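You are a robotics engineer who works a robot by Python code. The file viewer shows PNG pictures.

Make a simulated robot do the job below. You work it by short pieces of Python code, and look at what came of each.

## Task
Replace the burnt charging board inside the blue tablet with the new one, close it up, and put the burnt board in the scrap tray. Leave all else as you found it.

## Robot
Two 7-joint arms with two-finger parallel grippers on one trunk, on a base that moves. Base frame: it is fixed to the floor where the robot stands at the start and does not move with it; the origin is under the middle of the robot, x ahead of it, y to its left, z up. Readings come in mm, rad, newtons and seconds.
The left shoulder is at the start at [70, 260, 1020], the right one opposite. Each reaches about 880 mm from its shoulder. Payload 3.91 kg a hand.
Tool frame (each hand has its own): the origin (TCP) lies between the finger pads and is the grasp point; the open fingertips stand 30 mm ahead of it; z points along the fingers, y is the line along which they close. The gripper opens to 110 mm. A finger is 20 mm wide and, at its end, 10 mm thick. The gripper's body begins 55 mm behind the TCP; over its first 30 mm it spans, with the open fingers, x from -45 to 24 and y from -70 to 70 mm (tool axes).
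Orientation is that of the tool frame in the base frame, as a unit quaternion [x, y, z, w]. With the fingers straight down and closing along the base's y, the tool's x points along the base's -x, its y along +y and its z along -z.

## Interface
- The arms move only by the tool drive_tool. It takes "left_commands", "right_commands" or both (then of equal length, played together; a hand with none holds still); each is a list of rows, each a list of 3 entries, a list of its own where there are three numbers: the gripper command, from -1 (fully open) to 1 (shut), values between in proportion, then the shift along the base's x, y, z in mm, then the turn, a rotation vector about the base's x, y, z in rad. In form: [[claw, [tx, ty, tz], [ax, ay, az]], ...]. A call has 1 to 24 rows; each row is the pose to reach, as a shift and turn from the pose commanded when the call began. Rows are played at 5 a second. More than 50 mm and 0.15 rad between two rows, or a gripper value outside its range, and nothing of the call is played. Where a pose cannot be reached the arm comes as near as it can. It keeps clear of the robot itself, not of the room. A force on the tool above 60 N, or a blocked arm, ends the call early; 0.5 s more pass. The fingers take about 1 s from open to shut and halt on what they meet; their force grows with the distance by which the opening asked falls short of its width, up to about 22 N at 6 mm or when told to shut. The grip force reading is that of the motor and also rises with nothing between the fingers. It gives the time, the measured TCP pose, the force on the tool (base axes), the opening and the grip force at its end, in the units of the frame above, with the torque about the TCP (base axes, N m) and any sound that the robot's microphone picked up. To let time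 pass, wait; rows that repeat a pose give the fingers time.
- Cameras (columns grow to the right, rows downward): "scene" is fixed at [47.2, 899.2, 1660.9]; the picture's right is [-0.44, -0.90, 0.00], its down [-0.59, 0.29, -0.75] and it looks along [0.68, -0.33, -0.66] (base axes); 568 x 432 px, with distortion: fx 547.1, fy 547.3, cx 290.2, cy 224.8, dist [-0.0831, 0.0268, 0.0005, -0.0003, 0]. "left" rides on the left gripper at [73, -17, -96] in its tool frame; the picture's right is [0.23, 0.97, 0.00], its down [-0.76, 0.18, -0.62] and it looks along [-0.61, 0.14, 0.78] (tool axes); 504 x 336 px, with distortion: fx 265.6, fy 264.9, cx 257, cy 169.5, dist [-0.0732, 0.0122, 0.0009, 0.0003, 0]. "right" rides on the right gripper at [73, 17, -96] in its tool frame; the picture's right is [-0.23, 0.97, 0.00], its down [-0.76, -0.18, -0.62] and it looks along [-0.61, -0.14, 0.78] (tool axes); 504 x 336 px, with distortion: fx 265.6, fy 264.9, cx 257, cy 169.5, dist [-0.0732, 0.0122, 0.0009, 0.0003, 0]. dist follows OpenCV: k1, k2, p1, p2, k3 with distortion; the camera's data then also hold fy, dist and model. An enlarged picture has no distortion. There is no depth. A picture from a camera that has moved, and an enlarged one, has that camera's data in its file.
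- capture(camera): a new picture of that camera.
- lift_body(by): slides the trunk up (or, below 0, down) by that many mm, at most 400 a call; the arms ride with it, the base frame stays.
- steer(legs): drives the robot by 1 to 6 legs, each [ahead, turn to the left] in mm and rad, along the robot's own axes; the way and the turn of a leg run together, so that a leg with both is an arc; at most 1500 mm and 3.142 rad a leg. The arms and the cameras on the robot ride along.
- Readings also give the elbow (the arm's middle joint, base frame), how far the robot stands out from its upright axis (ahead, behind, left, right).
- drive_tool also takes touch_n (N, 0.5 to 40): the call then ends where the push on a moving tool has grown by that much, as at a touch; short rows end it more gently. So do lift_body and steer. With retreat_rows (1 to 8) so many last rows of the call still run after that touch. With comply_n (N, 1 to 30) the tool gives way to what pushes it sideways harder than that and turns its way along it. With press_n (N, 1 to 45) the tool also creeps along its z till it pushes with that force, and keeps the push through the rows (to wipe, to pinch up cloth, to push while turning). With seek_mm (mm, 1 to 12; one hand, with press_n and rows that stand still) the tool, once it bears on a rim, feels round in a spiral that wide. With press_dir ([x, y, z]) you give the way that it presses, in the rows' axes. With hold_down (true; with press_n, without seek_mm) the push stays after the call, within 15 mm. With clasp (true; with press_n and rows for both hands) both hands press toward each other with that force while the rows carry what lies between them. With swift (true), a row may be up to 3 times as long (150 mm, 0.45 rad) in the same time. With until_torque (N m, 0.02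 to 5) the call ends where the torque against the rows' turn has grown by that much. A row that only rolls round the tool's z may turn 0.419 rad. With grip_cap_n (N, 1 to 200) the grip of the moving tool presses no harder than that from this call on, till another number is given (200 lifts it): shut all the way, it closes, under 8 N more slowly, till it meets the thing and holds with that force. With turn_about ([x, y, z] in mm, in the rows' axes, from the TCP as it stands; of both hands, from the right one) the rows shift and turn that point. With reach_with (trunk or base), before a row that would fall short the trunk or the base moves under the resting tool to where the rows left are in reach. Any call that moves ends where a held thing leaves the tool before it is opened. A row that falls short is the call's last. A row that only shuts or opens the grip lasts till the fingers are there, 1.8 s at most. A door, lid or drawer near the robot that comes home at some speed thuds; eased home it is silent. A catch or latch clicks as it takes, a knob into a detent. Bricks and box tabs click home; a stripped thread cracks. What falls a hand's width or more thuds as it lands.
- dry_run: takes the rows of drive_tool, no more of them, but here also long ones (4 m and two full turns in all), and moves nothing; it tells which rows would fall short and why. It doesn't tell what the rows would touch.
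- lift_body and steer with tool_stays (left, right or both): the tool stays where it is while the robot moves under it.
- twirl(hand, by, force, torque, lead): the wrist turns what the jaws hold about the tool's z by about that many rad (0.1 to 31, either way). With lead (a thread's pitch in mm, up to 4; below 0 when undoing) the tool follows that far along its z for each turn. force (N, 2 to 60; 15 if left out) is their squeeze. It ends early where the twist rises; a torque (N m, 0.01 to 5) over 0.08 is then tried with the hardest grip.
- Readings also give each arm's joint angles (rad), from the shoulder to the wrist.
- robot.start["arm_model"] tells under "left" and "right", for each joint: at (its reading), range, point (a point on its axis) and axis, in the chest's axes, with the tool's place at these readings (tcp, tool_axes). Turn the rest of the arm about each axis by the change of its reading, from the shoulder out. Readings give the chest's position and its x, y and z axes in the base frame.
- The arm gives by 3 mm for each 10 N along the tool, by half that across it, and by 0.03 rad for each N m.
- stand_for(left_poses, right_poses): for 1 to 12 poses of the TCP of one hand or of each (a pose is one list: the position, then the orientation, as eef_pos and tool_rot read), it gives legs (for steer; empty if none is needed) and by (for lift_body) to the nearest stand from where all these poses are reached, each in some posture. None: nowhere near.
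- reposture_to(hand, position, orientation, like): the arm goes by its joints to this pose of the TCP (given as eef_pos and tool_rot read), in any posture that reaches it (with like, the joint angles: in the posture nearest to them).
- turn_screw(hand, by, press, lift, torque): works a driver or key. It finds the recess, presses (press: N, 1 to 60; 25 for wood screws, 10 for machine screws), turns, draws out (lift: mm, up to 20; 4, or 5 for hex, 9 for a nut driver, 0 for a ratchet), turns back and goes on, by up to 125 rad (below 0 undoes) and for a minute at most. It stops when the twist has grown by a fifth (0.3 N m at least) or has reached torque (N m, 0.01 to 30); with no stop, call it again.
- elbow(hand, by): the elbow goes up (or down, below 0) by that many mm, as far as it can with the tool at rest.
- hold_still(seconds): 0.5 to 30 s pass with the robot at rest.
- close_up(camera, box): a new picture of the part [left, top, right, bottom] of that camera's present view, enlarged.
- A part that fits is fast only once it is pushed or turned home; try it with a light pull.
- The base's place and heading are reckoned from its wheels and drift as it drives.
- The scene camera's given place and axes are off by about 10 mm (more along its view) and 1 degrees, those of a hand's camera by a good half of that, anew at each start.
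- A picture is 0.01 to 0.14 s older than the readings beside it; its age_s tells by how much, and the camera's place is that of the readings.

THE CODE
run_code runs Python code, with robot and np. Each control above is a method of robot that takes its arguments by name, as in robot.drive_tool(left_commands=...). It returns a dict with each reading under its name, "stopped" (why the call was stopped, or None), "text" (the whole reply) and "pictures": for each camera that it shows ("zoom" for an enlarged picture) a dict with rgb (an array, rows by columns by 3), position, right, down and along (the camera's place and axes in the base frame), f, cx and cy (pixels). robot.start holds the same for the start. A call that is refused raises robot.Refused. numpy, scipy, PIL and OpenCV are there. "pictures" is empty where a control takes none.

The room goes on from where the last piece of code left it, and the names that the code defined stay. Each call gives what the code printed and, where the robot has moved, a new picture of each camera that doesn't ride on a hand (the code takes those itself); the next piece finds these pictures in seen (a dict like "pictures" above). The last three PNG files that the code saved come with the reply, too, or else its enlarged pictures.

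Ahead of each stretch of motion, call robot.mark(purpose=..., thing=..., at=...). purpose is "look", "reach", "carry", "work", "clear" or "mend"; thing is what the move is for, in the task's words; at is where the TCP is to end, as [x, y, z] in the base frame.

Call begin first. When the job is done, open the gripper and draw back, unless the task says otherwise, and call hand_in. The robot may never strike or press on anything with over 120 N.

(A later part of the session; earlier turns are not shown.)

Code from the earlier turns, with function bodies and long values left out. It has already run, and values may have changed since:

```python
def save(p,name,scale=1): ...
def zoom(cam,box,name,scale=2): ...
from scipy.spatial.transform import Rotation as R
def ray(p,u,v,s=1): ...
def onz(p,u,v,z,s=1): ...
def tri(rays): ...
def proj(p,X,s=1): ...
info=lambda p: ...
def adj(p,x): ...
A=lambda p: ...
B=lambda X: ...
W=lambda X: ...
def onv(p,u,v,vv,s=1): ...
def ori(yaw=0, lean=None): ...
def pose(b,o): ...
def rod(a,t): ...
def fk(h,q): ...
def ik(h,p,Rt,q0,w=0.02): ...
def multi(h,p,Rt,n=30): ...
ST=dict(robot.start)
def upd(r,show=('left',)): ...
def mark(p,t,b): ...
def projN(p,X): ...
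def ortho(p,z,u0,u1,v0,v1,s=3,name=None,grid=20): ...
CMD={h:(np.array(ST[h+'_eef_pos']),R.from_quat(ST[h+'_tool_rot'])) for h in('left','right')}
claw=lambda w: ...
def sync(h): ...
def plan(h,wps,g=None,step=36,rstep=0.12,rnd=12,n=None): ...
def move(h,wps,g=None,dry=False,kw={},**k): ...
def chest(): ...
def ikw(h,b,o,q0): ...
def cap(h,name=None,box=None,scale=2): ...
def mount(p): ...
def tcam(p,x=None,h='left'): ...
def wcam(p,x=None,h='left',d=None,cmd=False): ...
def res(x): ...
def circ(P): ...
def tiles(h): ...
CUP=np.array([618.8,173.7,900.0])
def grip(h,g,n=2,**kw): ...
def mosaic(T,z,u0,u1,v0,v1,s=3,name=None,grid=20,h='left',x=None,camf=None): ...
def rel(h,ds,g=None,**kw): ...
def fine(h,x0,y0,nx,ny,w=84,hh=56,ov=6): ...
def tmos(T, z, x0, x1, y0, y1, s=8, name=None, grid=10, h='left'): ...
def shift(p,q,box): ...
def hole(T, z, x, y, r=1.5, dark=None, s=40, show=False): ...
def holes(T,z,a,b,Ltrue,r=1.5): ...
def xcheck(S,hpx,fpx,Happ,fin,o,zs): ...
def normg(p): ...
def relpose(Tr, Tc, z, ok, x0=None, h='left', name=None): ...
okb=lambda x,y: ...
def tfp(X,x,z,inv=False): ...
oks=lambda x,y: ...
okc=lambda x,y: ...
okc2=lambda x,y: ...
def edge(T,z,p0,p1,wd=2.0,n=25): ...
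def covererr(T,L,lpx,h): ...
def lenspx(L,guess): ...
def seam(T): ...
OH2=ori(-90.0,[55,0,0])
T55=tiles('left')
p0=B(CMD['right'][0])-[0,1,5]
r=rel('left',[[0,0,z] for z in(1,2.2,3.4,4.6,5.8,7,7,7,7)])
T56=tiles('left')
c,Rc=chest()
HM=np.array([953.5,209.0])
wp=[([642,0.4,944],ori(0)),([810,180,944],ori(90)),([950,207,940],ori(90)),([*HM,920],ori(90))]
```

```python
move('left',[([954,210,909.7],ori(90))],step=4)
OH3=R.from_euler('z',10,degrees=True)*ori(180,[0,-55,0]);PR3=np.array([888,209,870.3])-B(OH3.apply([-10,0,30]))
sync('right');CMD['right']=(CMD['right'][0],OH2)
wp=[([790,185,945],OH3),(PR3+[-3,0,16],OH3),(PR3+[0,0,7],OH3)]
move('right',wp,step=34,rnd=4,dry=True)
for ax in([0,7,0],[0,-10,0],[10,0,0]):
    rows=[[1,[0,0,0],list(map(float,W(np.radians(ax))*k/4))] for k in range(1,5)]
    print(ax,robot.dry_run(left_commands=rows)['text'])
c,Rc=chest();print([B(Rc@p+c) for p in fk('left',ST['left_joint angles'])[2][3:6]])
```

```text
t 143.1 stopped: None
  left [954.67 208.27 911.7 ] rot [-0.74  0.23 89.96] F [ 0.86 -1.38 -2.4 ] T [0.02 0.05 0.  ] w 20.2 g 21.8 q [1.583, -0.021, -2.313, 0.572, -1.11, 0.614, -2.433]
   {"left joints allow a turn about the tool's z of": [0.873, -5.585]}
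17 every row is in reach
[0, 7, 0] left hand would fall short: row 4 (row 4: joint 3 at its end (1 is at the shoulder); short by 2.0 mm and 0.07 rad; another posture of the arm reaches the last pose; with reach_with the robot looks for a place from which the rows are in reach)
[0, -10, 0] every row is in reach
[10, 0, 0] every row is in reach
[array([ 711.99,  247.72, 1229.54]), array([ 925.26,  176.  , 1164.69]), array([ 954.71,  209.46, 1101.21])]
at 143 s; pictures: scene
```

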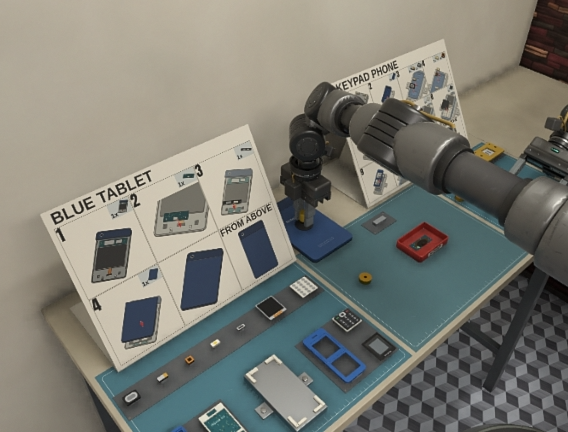

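```python
mark('reach','tablet cover (lower catches)',PR3)
rr_,endr,_=plan('right',wp,step=34,rnd=4)
rl=[[1,[0,0,-min(2.6,0.7*(i+1))],[0,0,0]] for i in range(len(rr_))]
r=upd(robot.drive_tool(left_commands=rl,right_commands=rr_),('left','right'));CMD['left']=(CMD['left'][0]-[0,0,2.6],CMD['left'][1]);CMD['right']=endr
L58=cap('left','a.png');R58=cap('right','b.png');cap('scene','c.png',[250,120,450,290])
```

```text
t 147.0 stopped: None
  left [954.16 209.03 910.5 ] rot [-0.74  0.23 89.96] F [-0.18 -0.26  3.1 ] T [ 0.04  0.02 -0.02] w 20.2 g 22.1 q [1.58, -0.019, -2.313, 0.571, -1.108, 0.614, -2.433]
  right [868.57 205.39 904.8 ] rot [  79.18    7.27 -151.58] F [-0.07 -0.6  -1.4 ] T [ 0.    0.01 -0.02] w 87.7 g 0.1 q [1.23, -0.33, -1.73, 1.052, -0.723, -1.105, -0.789]
   {"left joints allow a turn about the tool's z of": [0.873, -5.585], "right joints allow a turn about the tool's z of": [2.793, -2.443]}
at 147 s; pictures: scene, a.png, b.png, c.png
```

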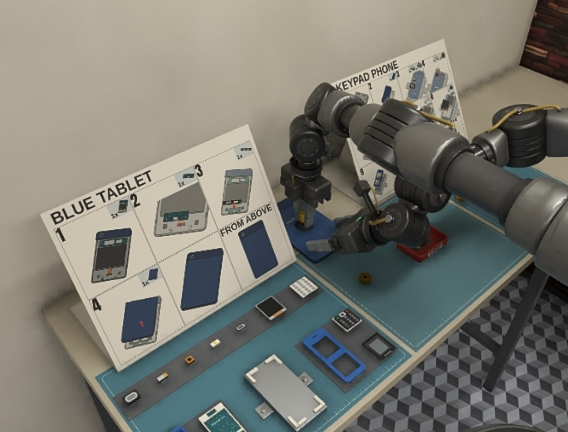

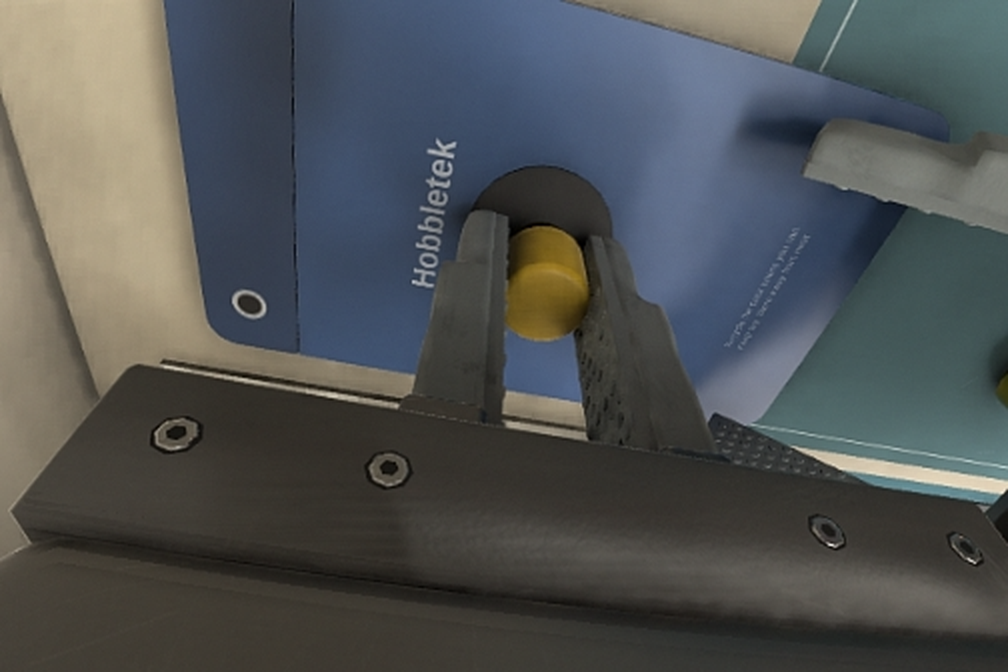

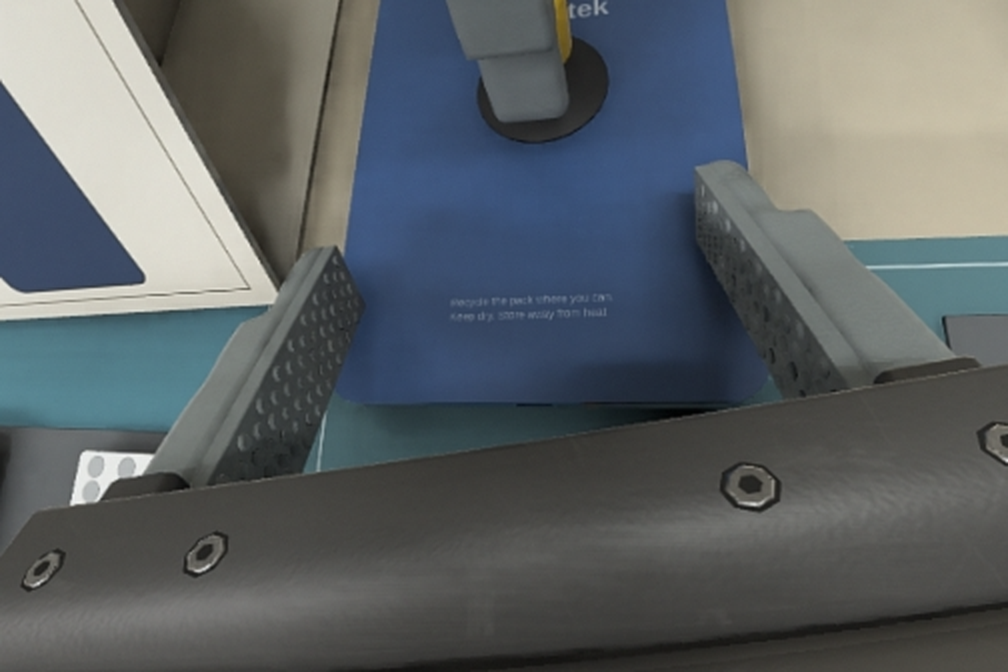

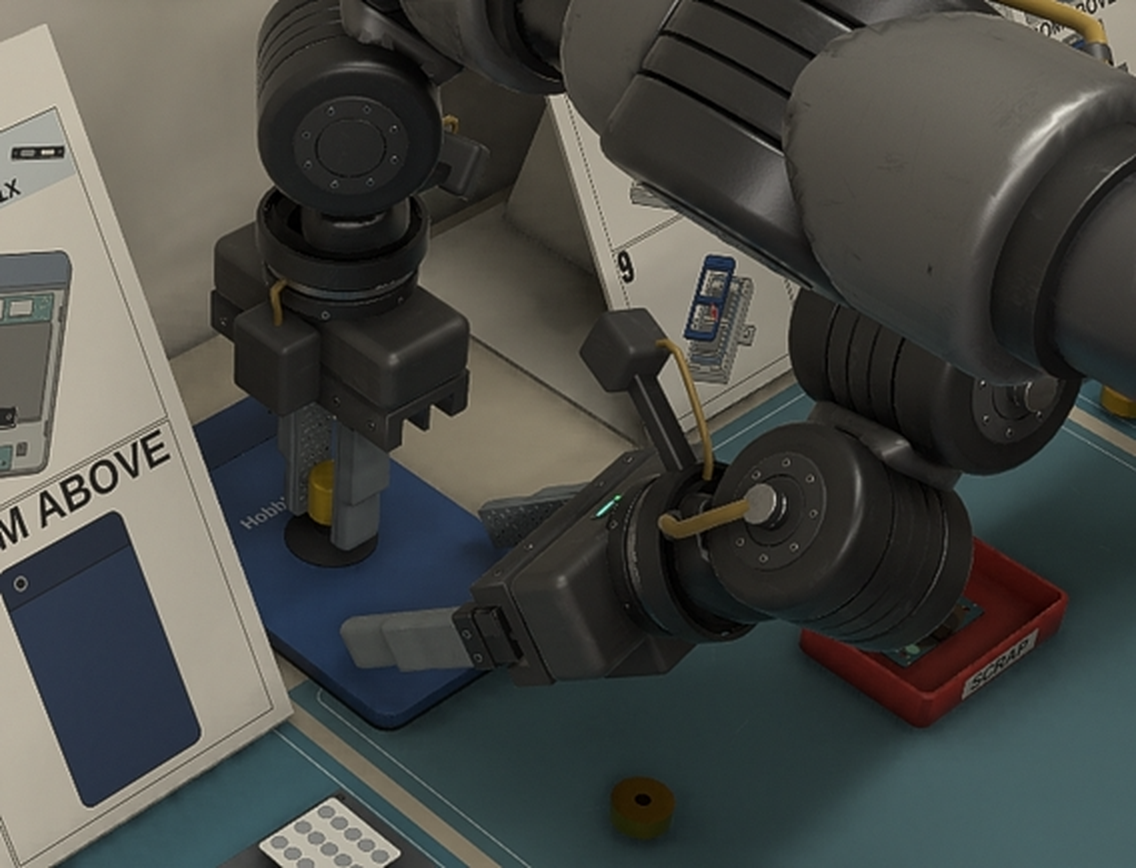

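```python
mark('work','tablet cover (press its lower catches and hold it)',PR3)
r=rel('right',[[0,0,z] for z in(-2,-5,-7.5,-9.5,-11,-12.5)],touch_n=3)
r=rel('right',[[v,0.18*v,0] for v in(0.1,0.2,0.3,0.4,0.5,0.5)],press_n=24,press_dir=[0,0,-1],hold_down=True)
print(B(r['left_ft_force']),B(r['left_ft_torque']))
L59=cap('left','a.png');R59=cap('right','b.png')
```

```text
t 148.6 stopped: stopped in row 5 (right hand): the force on the tool changed by as much as was asked; the commanded pose now lies on the row's line, as far along as the tool got
  right [869.5  206.48 895.5 ] rot [  78.89    6.94 -151.64] F [ 0.48 -0.86  0.9 ] T [-0.04 -0.04  0.  ] w 87.7 g 0.1 q [1.223, -0.333, -1.754, 1.037, -0.696, -1.093, -0.796]
   {"right joints allow a turn about the tool's z of": [2.618, -2.443], 'stopped in row 5 (right hand)': "the force on the tool changed by as much as was asked; the commanded pose now lies on the row's line, as far along as the tool got"}
t 149.9 stopped: None
  right [868.22 206.74 894.3 ] rot [  80.71    7.22 -150.84] F [-1.11 -0.62 23.7 ] T [-0.11 -0.47 -0.04] w 87.7 g 0.1 q [1.223, -0.339, -1.784, 1.031, -0.665, -1.098, -0.796]
   {'right_still pressing with': 24, "right joints allow a turn about the tool's z of": [2.618, -2.443]}
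[ 3.16  0.15 -5.2 ] [ 0.   -0.09  0.04]
at 150 s; pictures: scene, a.png, b.png
```

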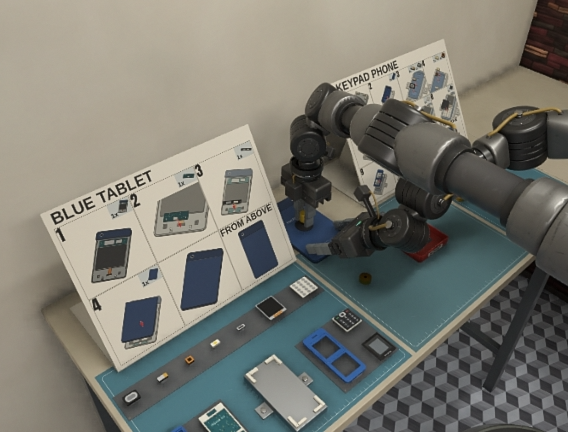

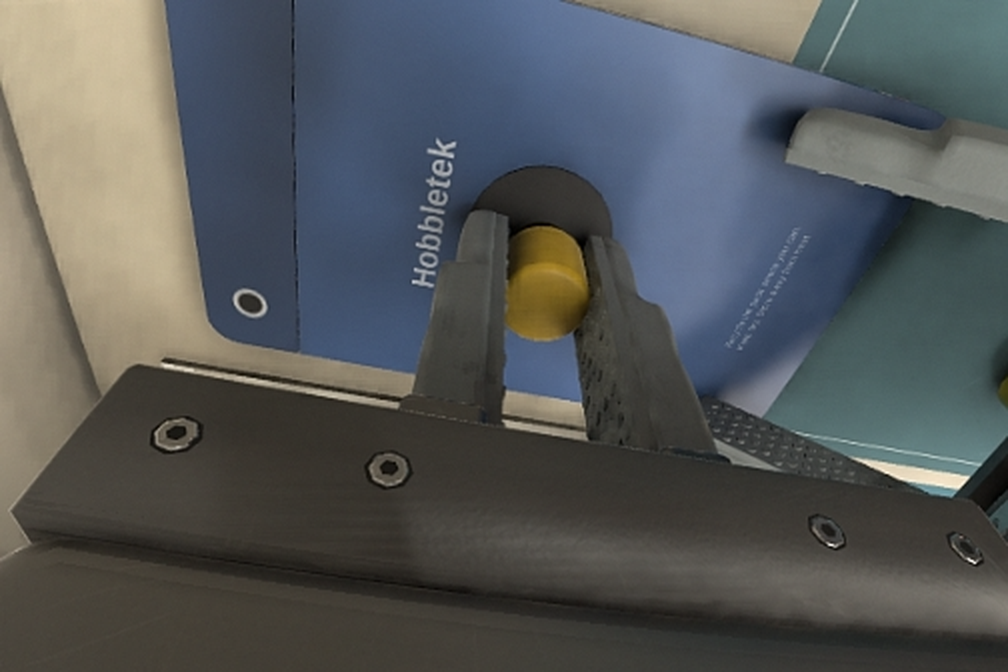

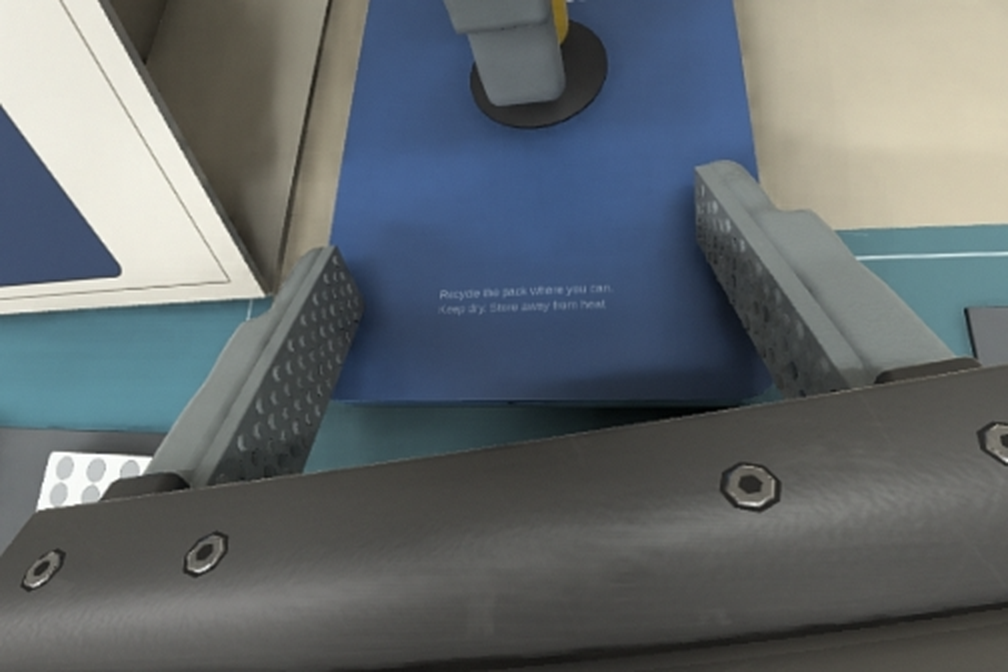

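```python
mark('work','suction cup (peel it off the cover)',[957,210,912])
piv=W([21,0,-39.6])
def tiltrows(degs,ax=(0,1,0)):
    out=[]
    for a in degs:
        rv=W(np.array(ax)*np.radians(a));out.append(list(B(piv-R.from_rotvec(rv).apply(piv)))+list(np.array(ax)*a))
    return out
r=rel('left',tiltrows([0.6,1.4,2.2,3.0,3.8,4.5]))
print(B(r['right_ft_force']))
L60=cap('left','a.png');R60=cap('right','b.png');cap('scene','c.png',[275,185,365,270])
```

```text
t 151.5 stopped: None
  left [956.01 209.34 912.  ] rot [ 1.59  2.22 89.95] F [ 2.99  1.76 -6.5 ] T [ 0.07 -0.26 -0.06] w 20.2 g 22.0 q [1.541, -0.112, -2.557, 0.403, -1.047, 0.887, -2.41]
   {'right_still pressing with': 24, "left joints allow a turn about the tool's z of": [0.698, -5.411]}
[-0.42 -0.4  23.3 ]
at 152 s; pictures: scene, a.png, b.png, c.png
```

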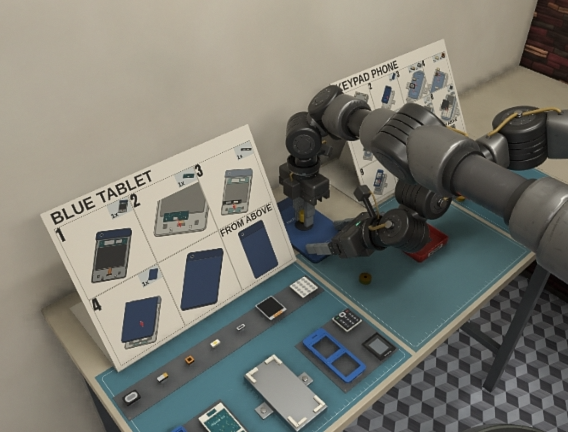

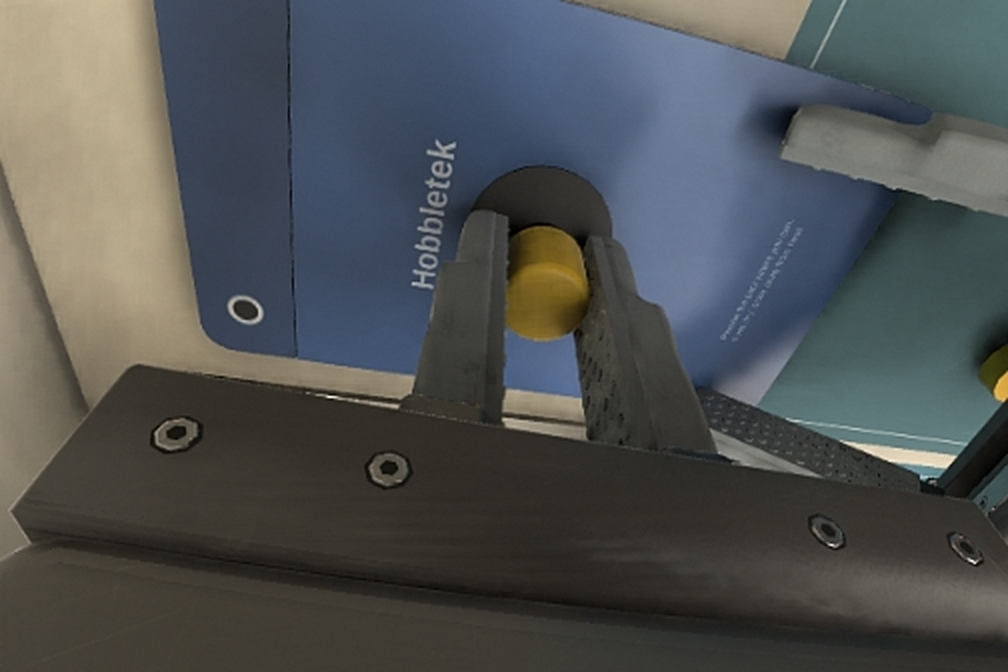

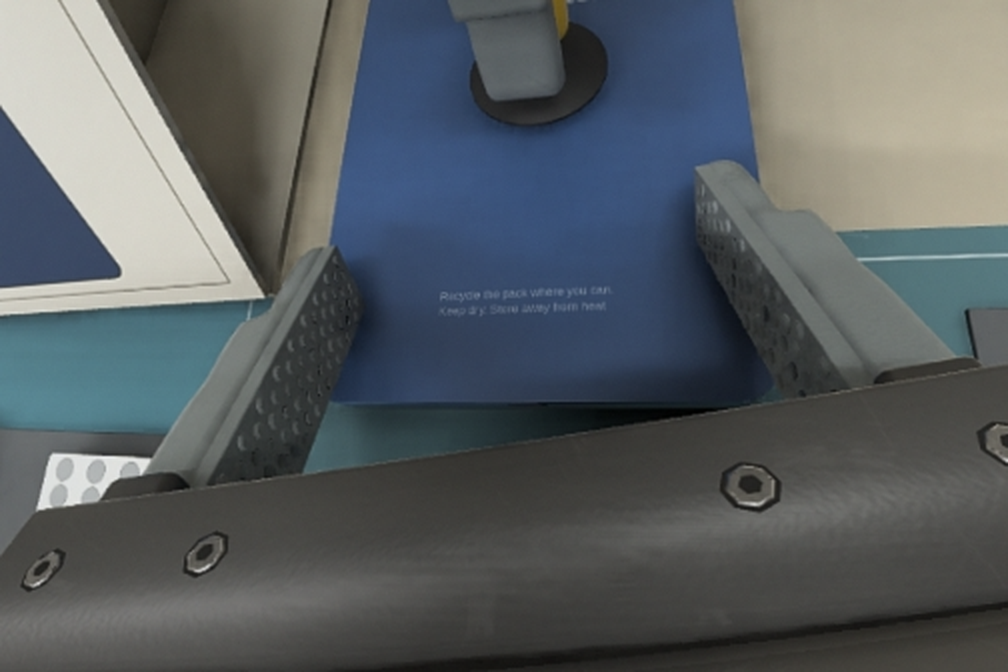

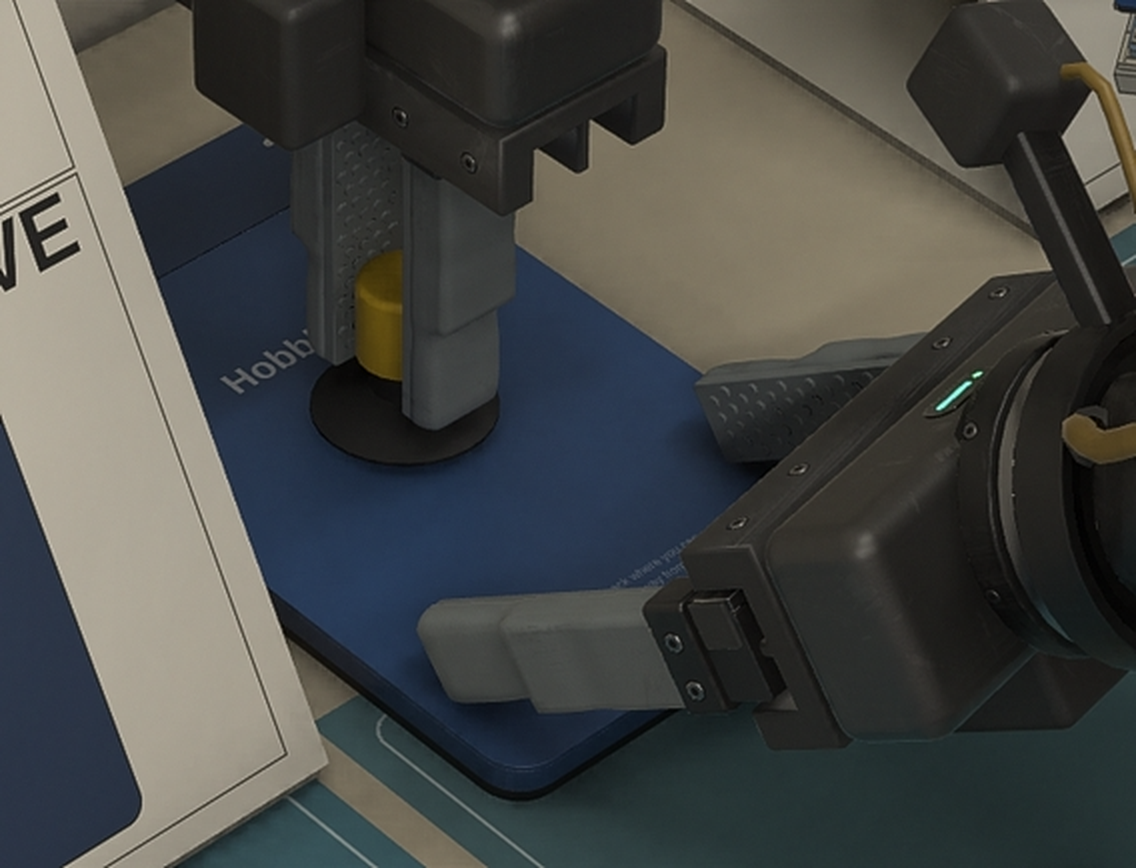

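```python
N0=np.array([954,210,907.1])
def tiltpose(au,av,dz=0):
    rv=np.radians([au,av,0.0]);d=np.array([av,-au,0.0]);d/=np.linalg.norm(d);pv=21*d+[0,0,-39.6]
    return N0+pv-R.from_rotvec(rv).apply(pv)+[0,0,dz],ori(90,[au,av,0])
wp=[tiltpose(3.5,1,-0.3),tiltpose(5,-2,-0.5),tiltpose(6,-5,-0.5),tiltpose(7.5,-7.5,-0.5)]
move('left',wp,rstep=0.04,rnd=0,dry=True)
r=move('left',wp,rstep=0.04,rnd=0)
print(B(r['right_ft_force']))
L61=cap('left','a.png');R61=cap('right','b.png');cap('scene','c.png',[265,140,405,270])
```

```text
9 every row is in reach
t 153.8 stopped: None
  left [948.19 204.07 913.9 ] rot [ -1.53 -12.02  89.82] F [ 4.48  2.27 -3.6 ] T [-0.06  0.12  0.03] w 20.6 g 21.9 q [1.602, 0.084, -2.077, 0.873, -1.173, 0.154, -2.318]
   {'right_still pressing with': 24, "left joints allow a turn about the tool's z of": [1.047, -5.585]}
[-0.01 -0.41 23.3 ]
at 154 s; pictures: scene, a.png, b.png, c.png
```

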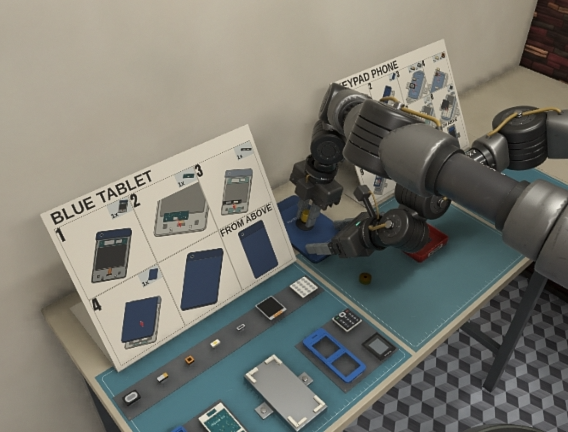

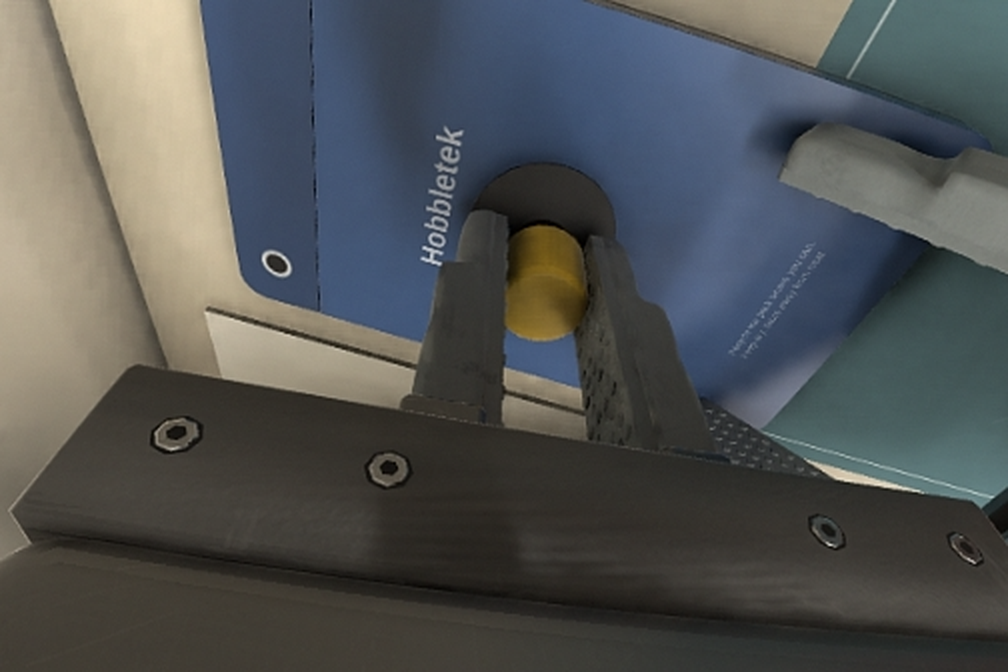

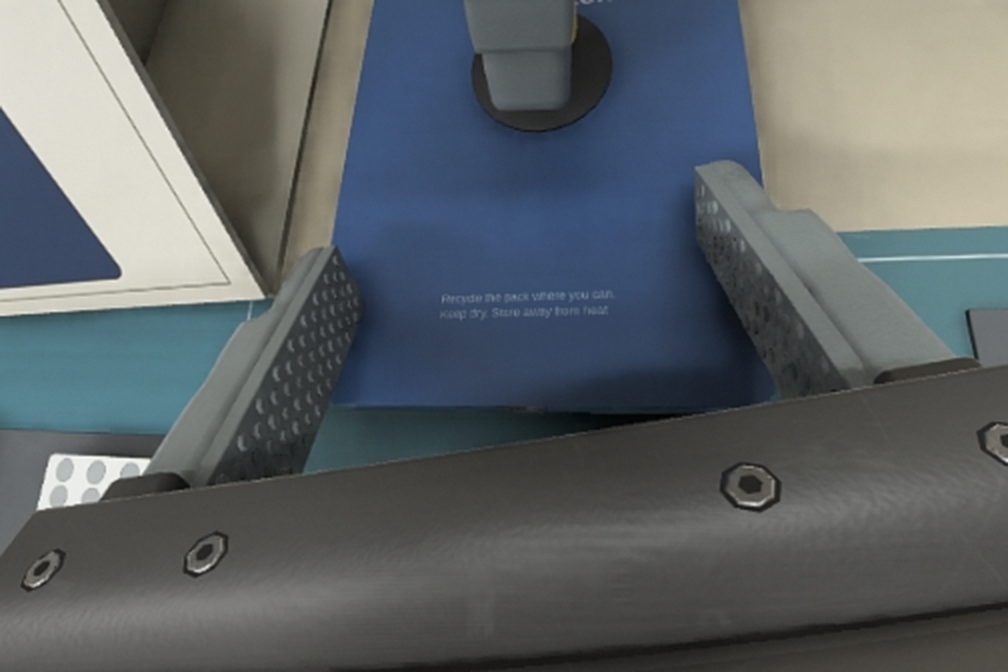

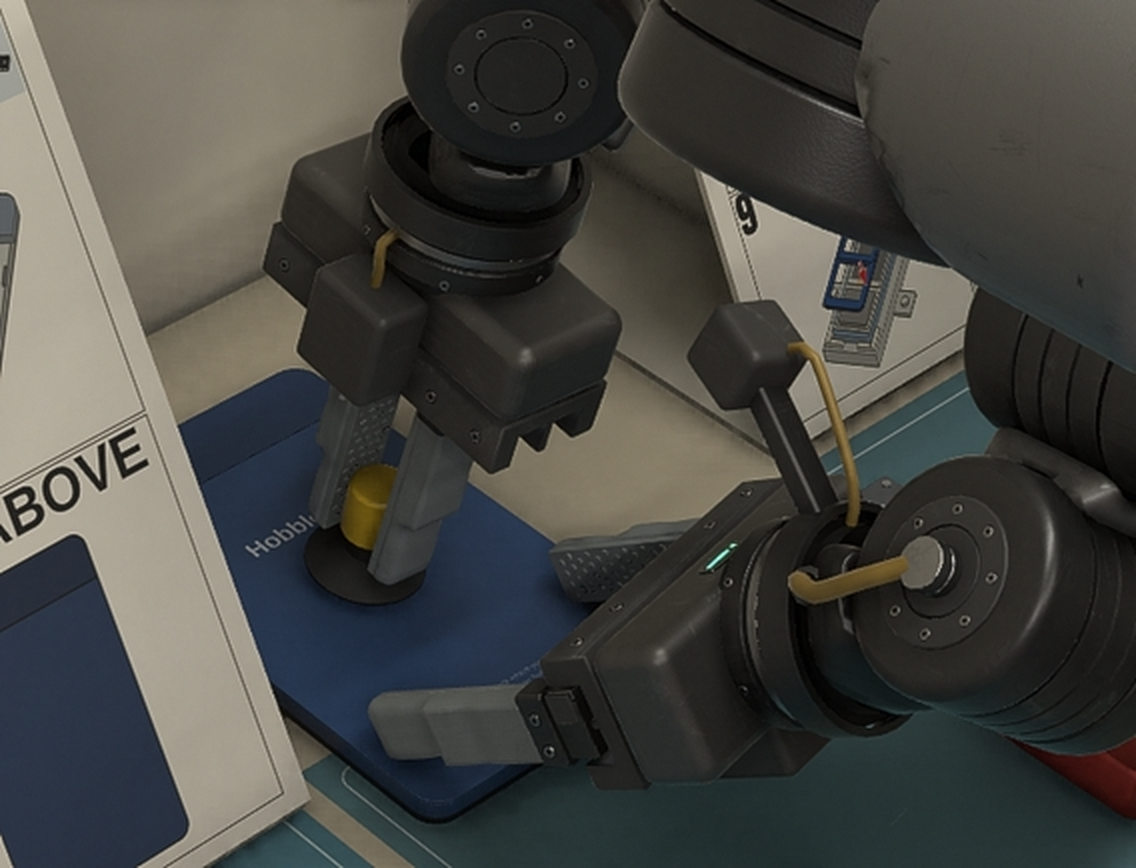

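```python
wp=[tiltpose(12.5,-7.5,-1.0),tiltpose(18,-7.5,-1.5)]
move('left',wp,rstep=0.03,rnd=0,dry=True)
r=move('left',wp,rstep=0.03,rnd=0)
print(B(r['right_ft_force']))
L62=cap('left','a.png');R62=cap('right','b.png');cap('scene','c.png',[265,140,405,270])
```

```text
9 every row is in reach
t 156.7 stopped: None
  left [946.11 195.93 915.6 ] rot [  6.41 -20.72  88.5 ] F [0.27 0.23 0.7 ] T [-0.02  0.02 -0.01] w 20.6 g 22.1 q [1.585, -0.075, -2.189, 0.723, -1.267, 0.143, -2.323]
   {'right_still pressing with': 24, "left joints allow a turn about the tool's z of": [0.873, -5.585]}
[-0.08  0.44 22.2 ]
at 157 s; pictures: scene, a.png, b.png, c.png
```

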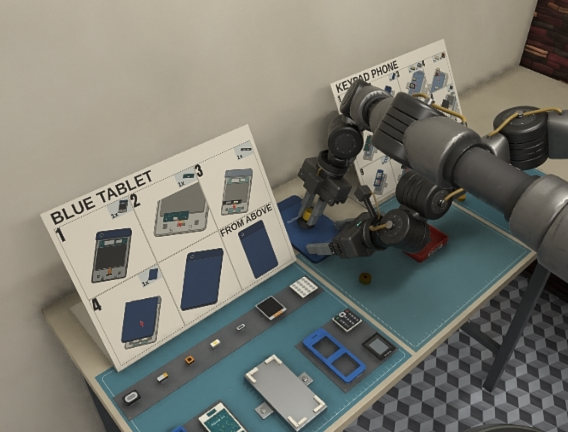

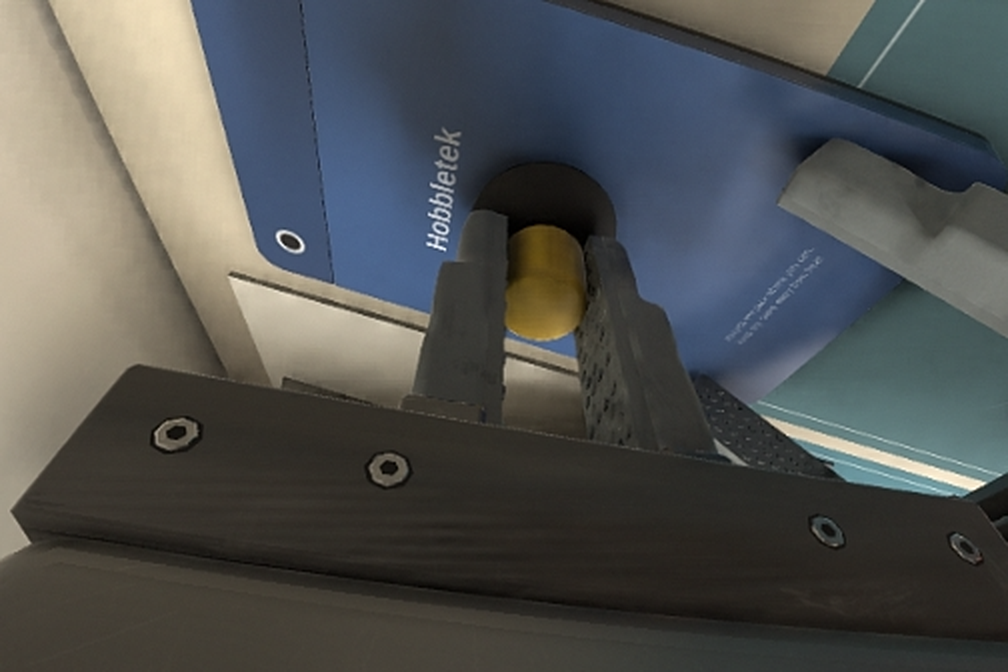

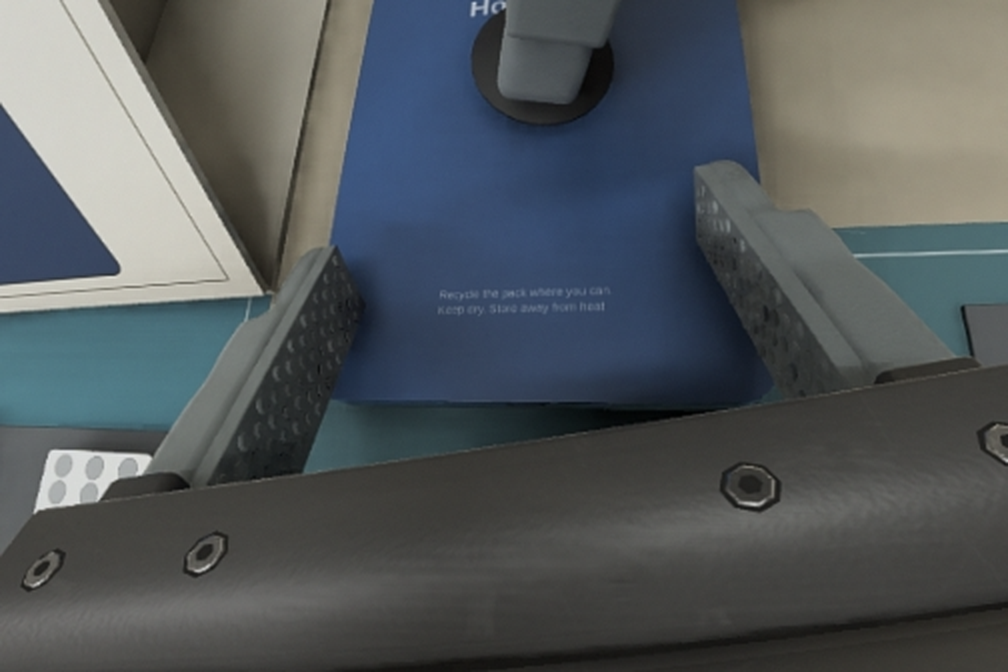

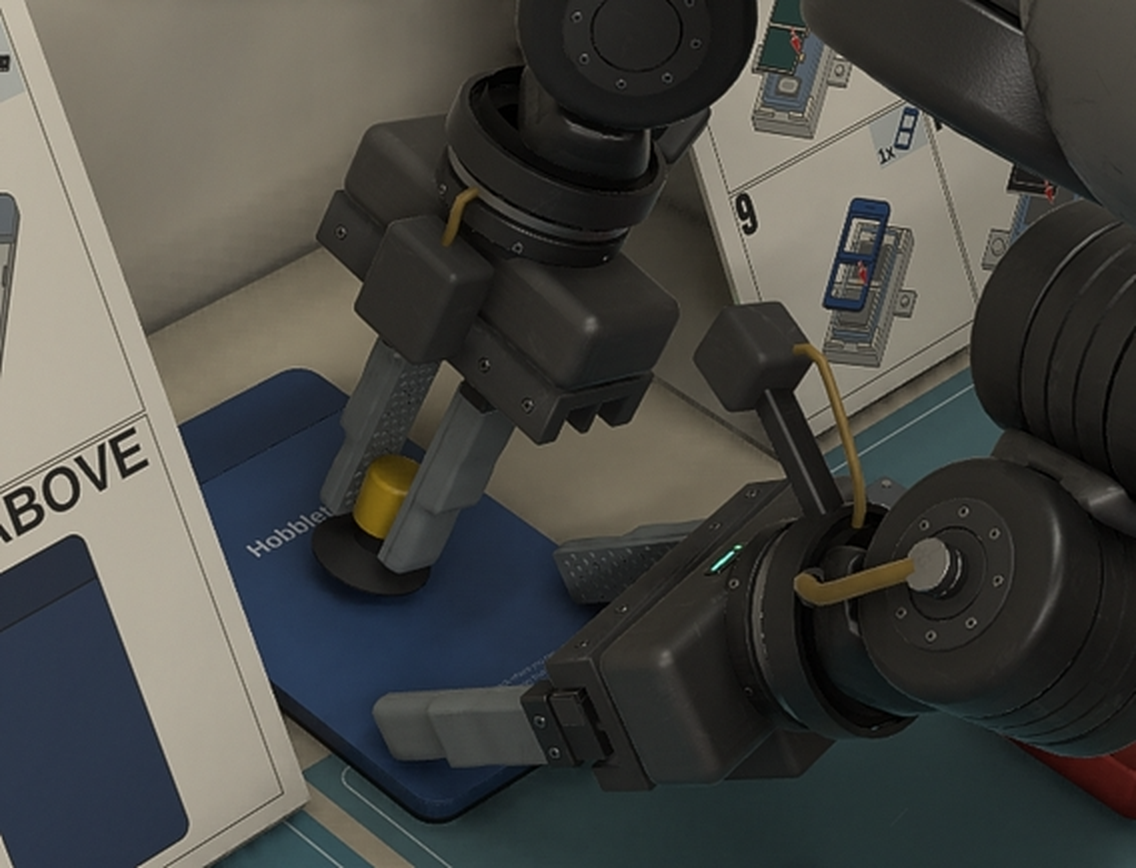

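```python
mark('clear','tablet cover',[640,-170,1000])
sync('right');p0=B(CMD['right'][0])-[0,0,8];CMD['right']=(W(p0),OH3)
rr_,endr,_=plan('right',[(p0+[-3,0,24],OH3),([790,185,950],OH3),([640,-170,1000],OH2)],step=34,rnd=3)
rl,endl,_=plan('left',[([947,196,935],CMD['left'][1]),([945,203,955],ori(90))],step=20,rstep=0.1,rnd=3,n=7);rl=rl+[rl[-1]]*(len(rr_)-len(rl))
print(len(rr_),robot.dry_run(left_commands=rl,right_commands=rr_)['text'])
r=upd(robot.drive_tool(left_commands=rl,right_commands=rr_),('left','right'));CMD['left']=endl;CMD['right']=endr
assert not r['stopped']
L63=cap('left','a.png');T63=tiles('left')
mark('carry','suction cup',CUP)
wp=[([*(CUP[:2]+[25,2]),945],ori(90)),([*CUP[:2],908],ori(90))]
move('left',wp,dry=True)
move('left',wp,rnd=6)
L64=cap('left','b.png');cap('scene','c.png',[265,180,375,275])
```

```text
17 every row is in reach
t 161.2 stopped: None
  left [944.15 201.15 956.7 ] rot [-1.62 -0.55 90.05] F [-0.71 -0.32  0.4 ] T [ 0.   -0.02  0.01] w 20.6 g 21.8 q [1.658, 0.08, -2.053, 0.757, -1.265, 0.393, -2.445]
  right [ 641.78 -169.89  997.1 ] rot [ 42.94  43.12 -82.3 ] F [-0.93 -0.36  0.4 ] T [0.01 0.02 0.01] w 87.7 g 0.1 q [0.785, 1.122, -0.923, 2.327, -0.871, 0.168, -2.049]
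   {"left joints allow a turn about the tool's z of": [0.873, -5.585], "right joints allow a turn about the tool's z of": [5.061, -0.873]}
12 every row is in reach
t 164.1 stopped: None
  left [616.51 172.47 911.6 ] rot [-1.62 -0.55 90.05] F [-0.07  0.12 -0.5 ] T [-0.02  0.02  0.  ] w 20.6 g 22.2 q [1.672, 0.323, -2.049, 2.36, -1.178, -0.269, -1.204]
   {"left joints allow a turn about the tool's z of": [1.745, -4.189]}
at 164 s; pictures: scene, a.png, b.png, c.png
```

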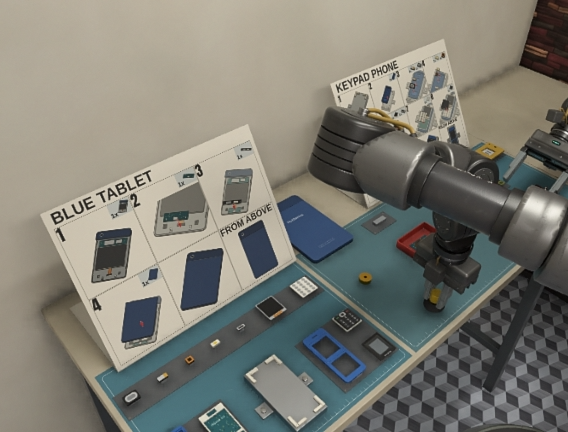

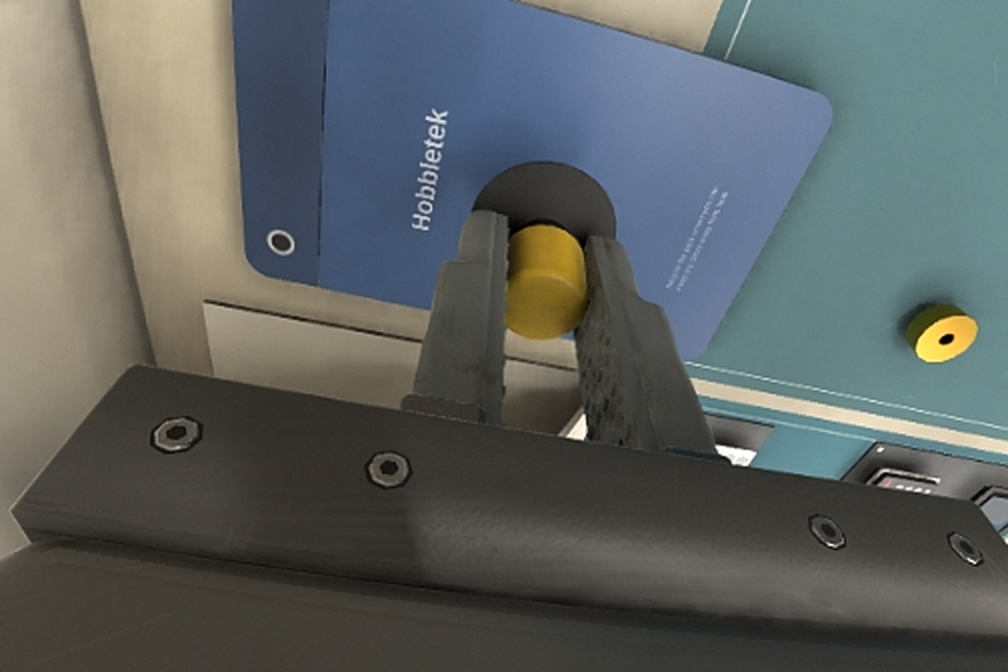

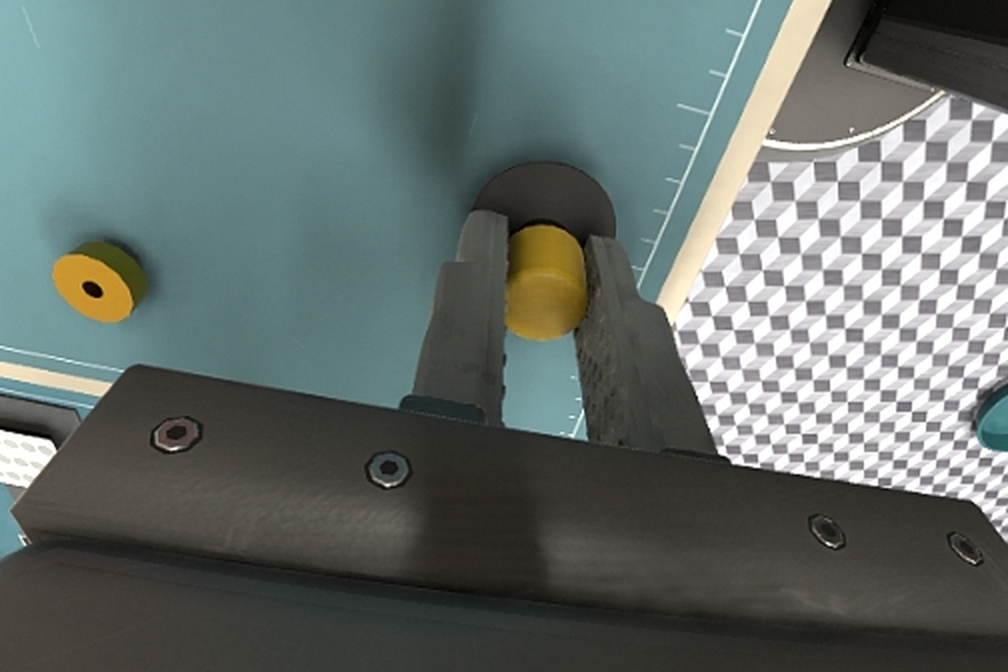

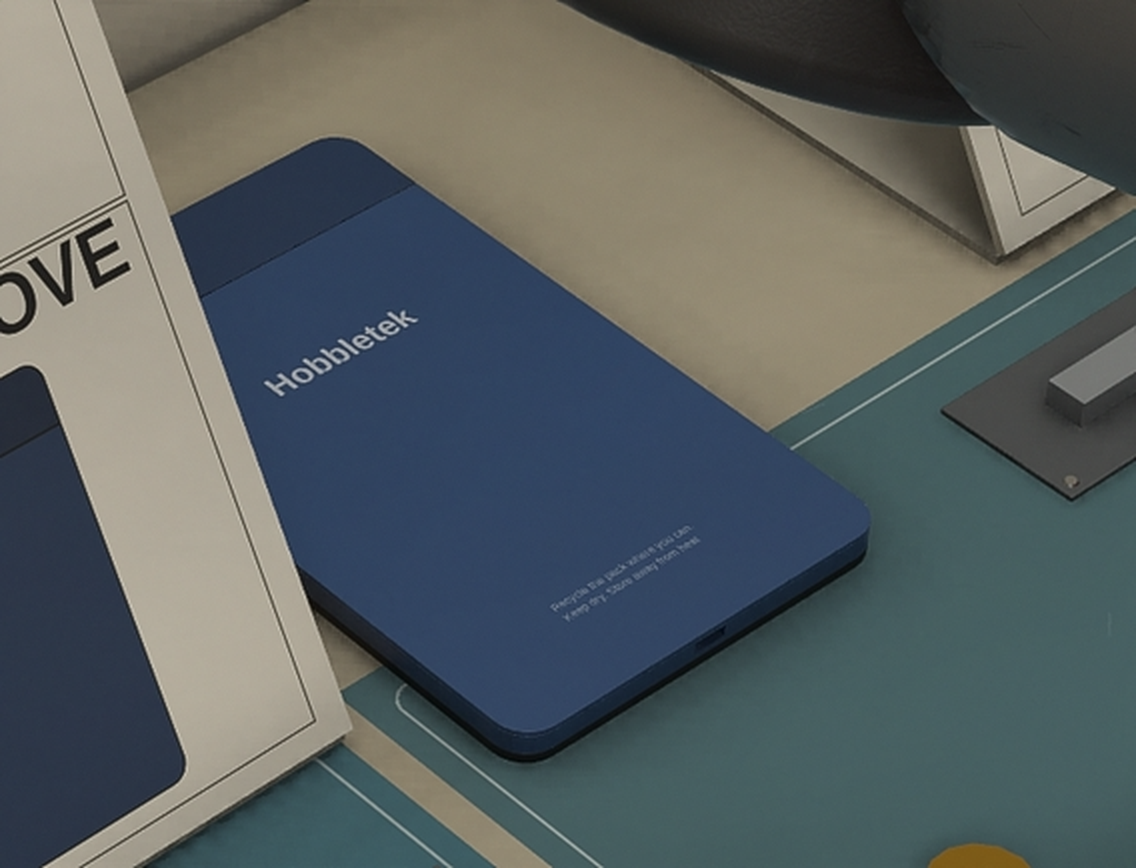

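```python
sync('left')
move('left',[([*CUP[:2],904],ori(90)),([*CUP[:2],896],ori(90))],step=3,rnd=1,kw=dict(touch_n=1.5))
mark('clear','suction cup',[635,200,1000])
grip('left',claw(40),1)
p=B(CMD['left'][0])
move('left',[(p+[0,0,40],ori(90)),([640,200,1000],ori(90))],g=-1,step=26,rnd=5)
cap('left','a.png');cap('scene','b.png',[270,170,480,340]);cap('right','c.png')
```

```text
t 165.9 stopped: stopped in row 6 (left hand): the force on the tool changed by as much as was asked; the commanded pose now lies on the row's line, as far along as the tool got
  left [619.43 172.48 902.9 ] rot [-0.02 -0.13 89.96] F [-0.86 -0.48  0.7 ] T [ 0.03 -0.05 -0.02] w 20.6 g 21.8 q [1.651, 0.325, -2.051, 2.313, -1.175, -0.243, -1.25]
   {"left joints allow a turn about the tool's z of": [1.745, -4.189], 'stopped in row 6 (left hand)': "the force on the tool changed by as much as was asked; the commanded pose now lies on the row's line, as far along as the tool got"}
t 166.4 stopped: None
  left [619.59 172.33 902.8 ] rot [-0.02 -0.13 89.96] F [ 0.   0.  -0.4] T [ 0.04 -0.01  0.  ] w 39.3 g 0.1 q [1.651, 0.325, -2.051, 2.313, -1.175, -0.243, -1.25]
   {'left_mean force': [0.01, -0.25, 0.53], 'right_mean force': [-0.06, -0.3, -0.14], "left joints allow a turn about the tool's z of": [1.745, -4.189]}
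t 168.3 stopped: None
  left [ 640.65  201.   1000.  ] rot [-0.02 -0.13 89.96] F [-0.03 -0.1   0.4 ] T [-0.01  0.    0.  ] w 109.6 g 0.1 q [1.89, 0.463, -1.936, 2.389, -1.216, 0.037, -1.288]
   {"left joints allow a turn about the tool's z of": [1.571, -4.189]}
at 168 s; pictures: scene, a.png, b.png, c.png
```

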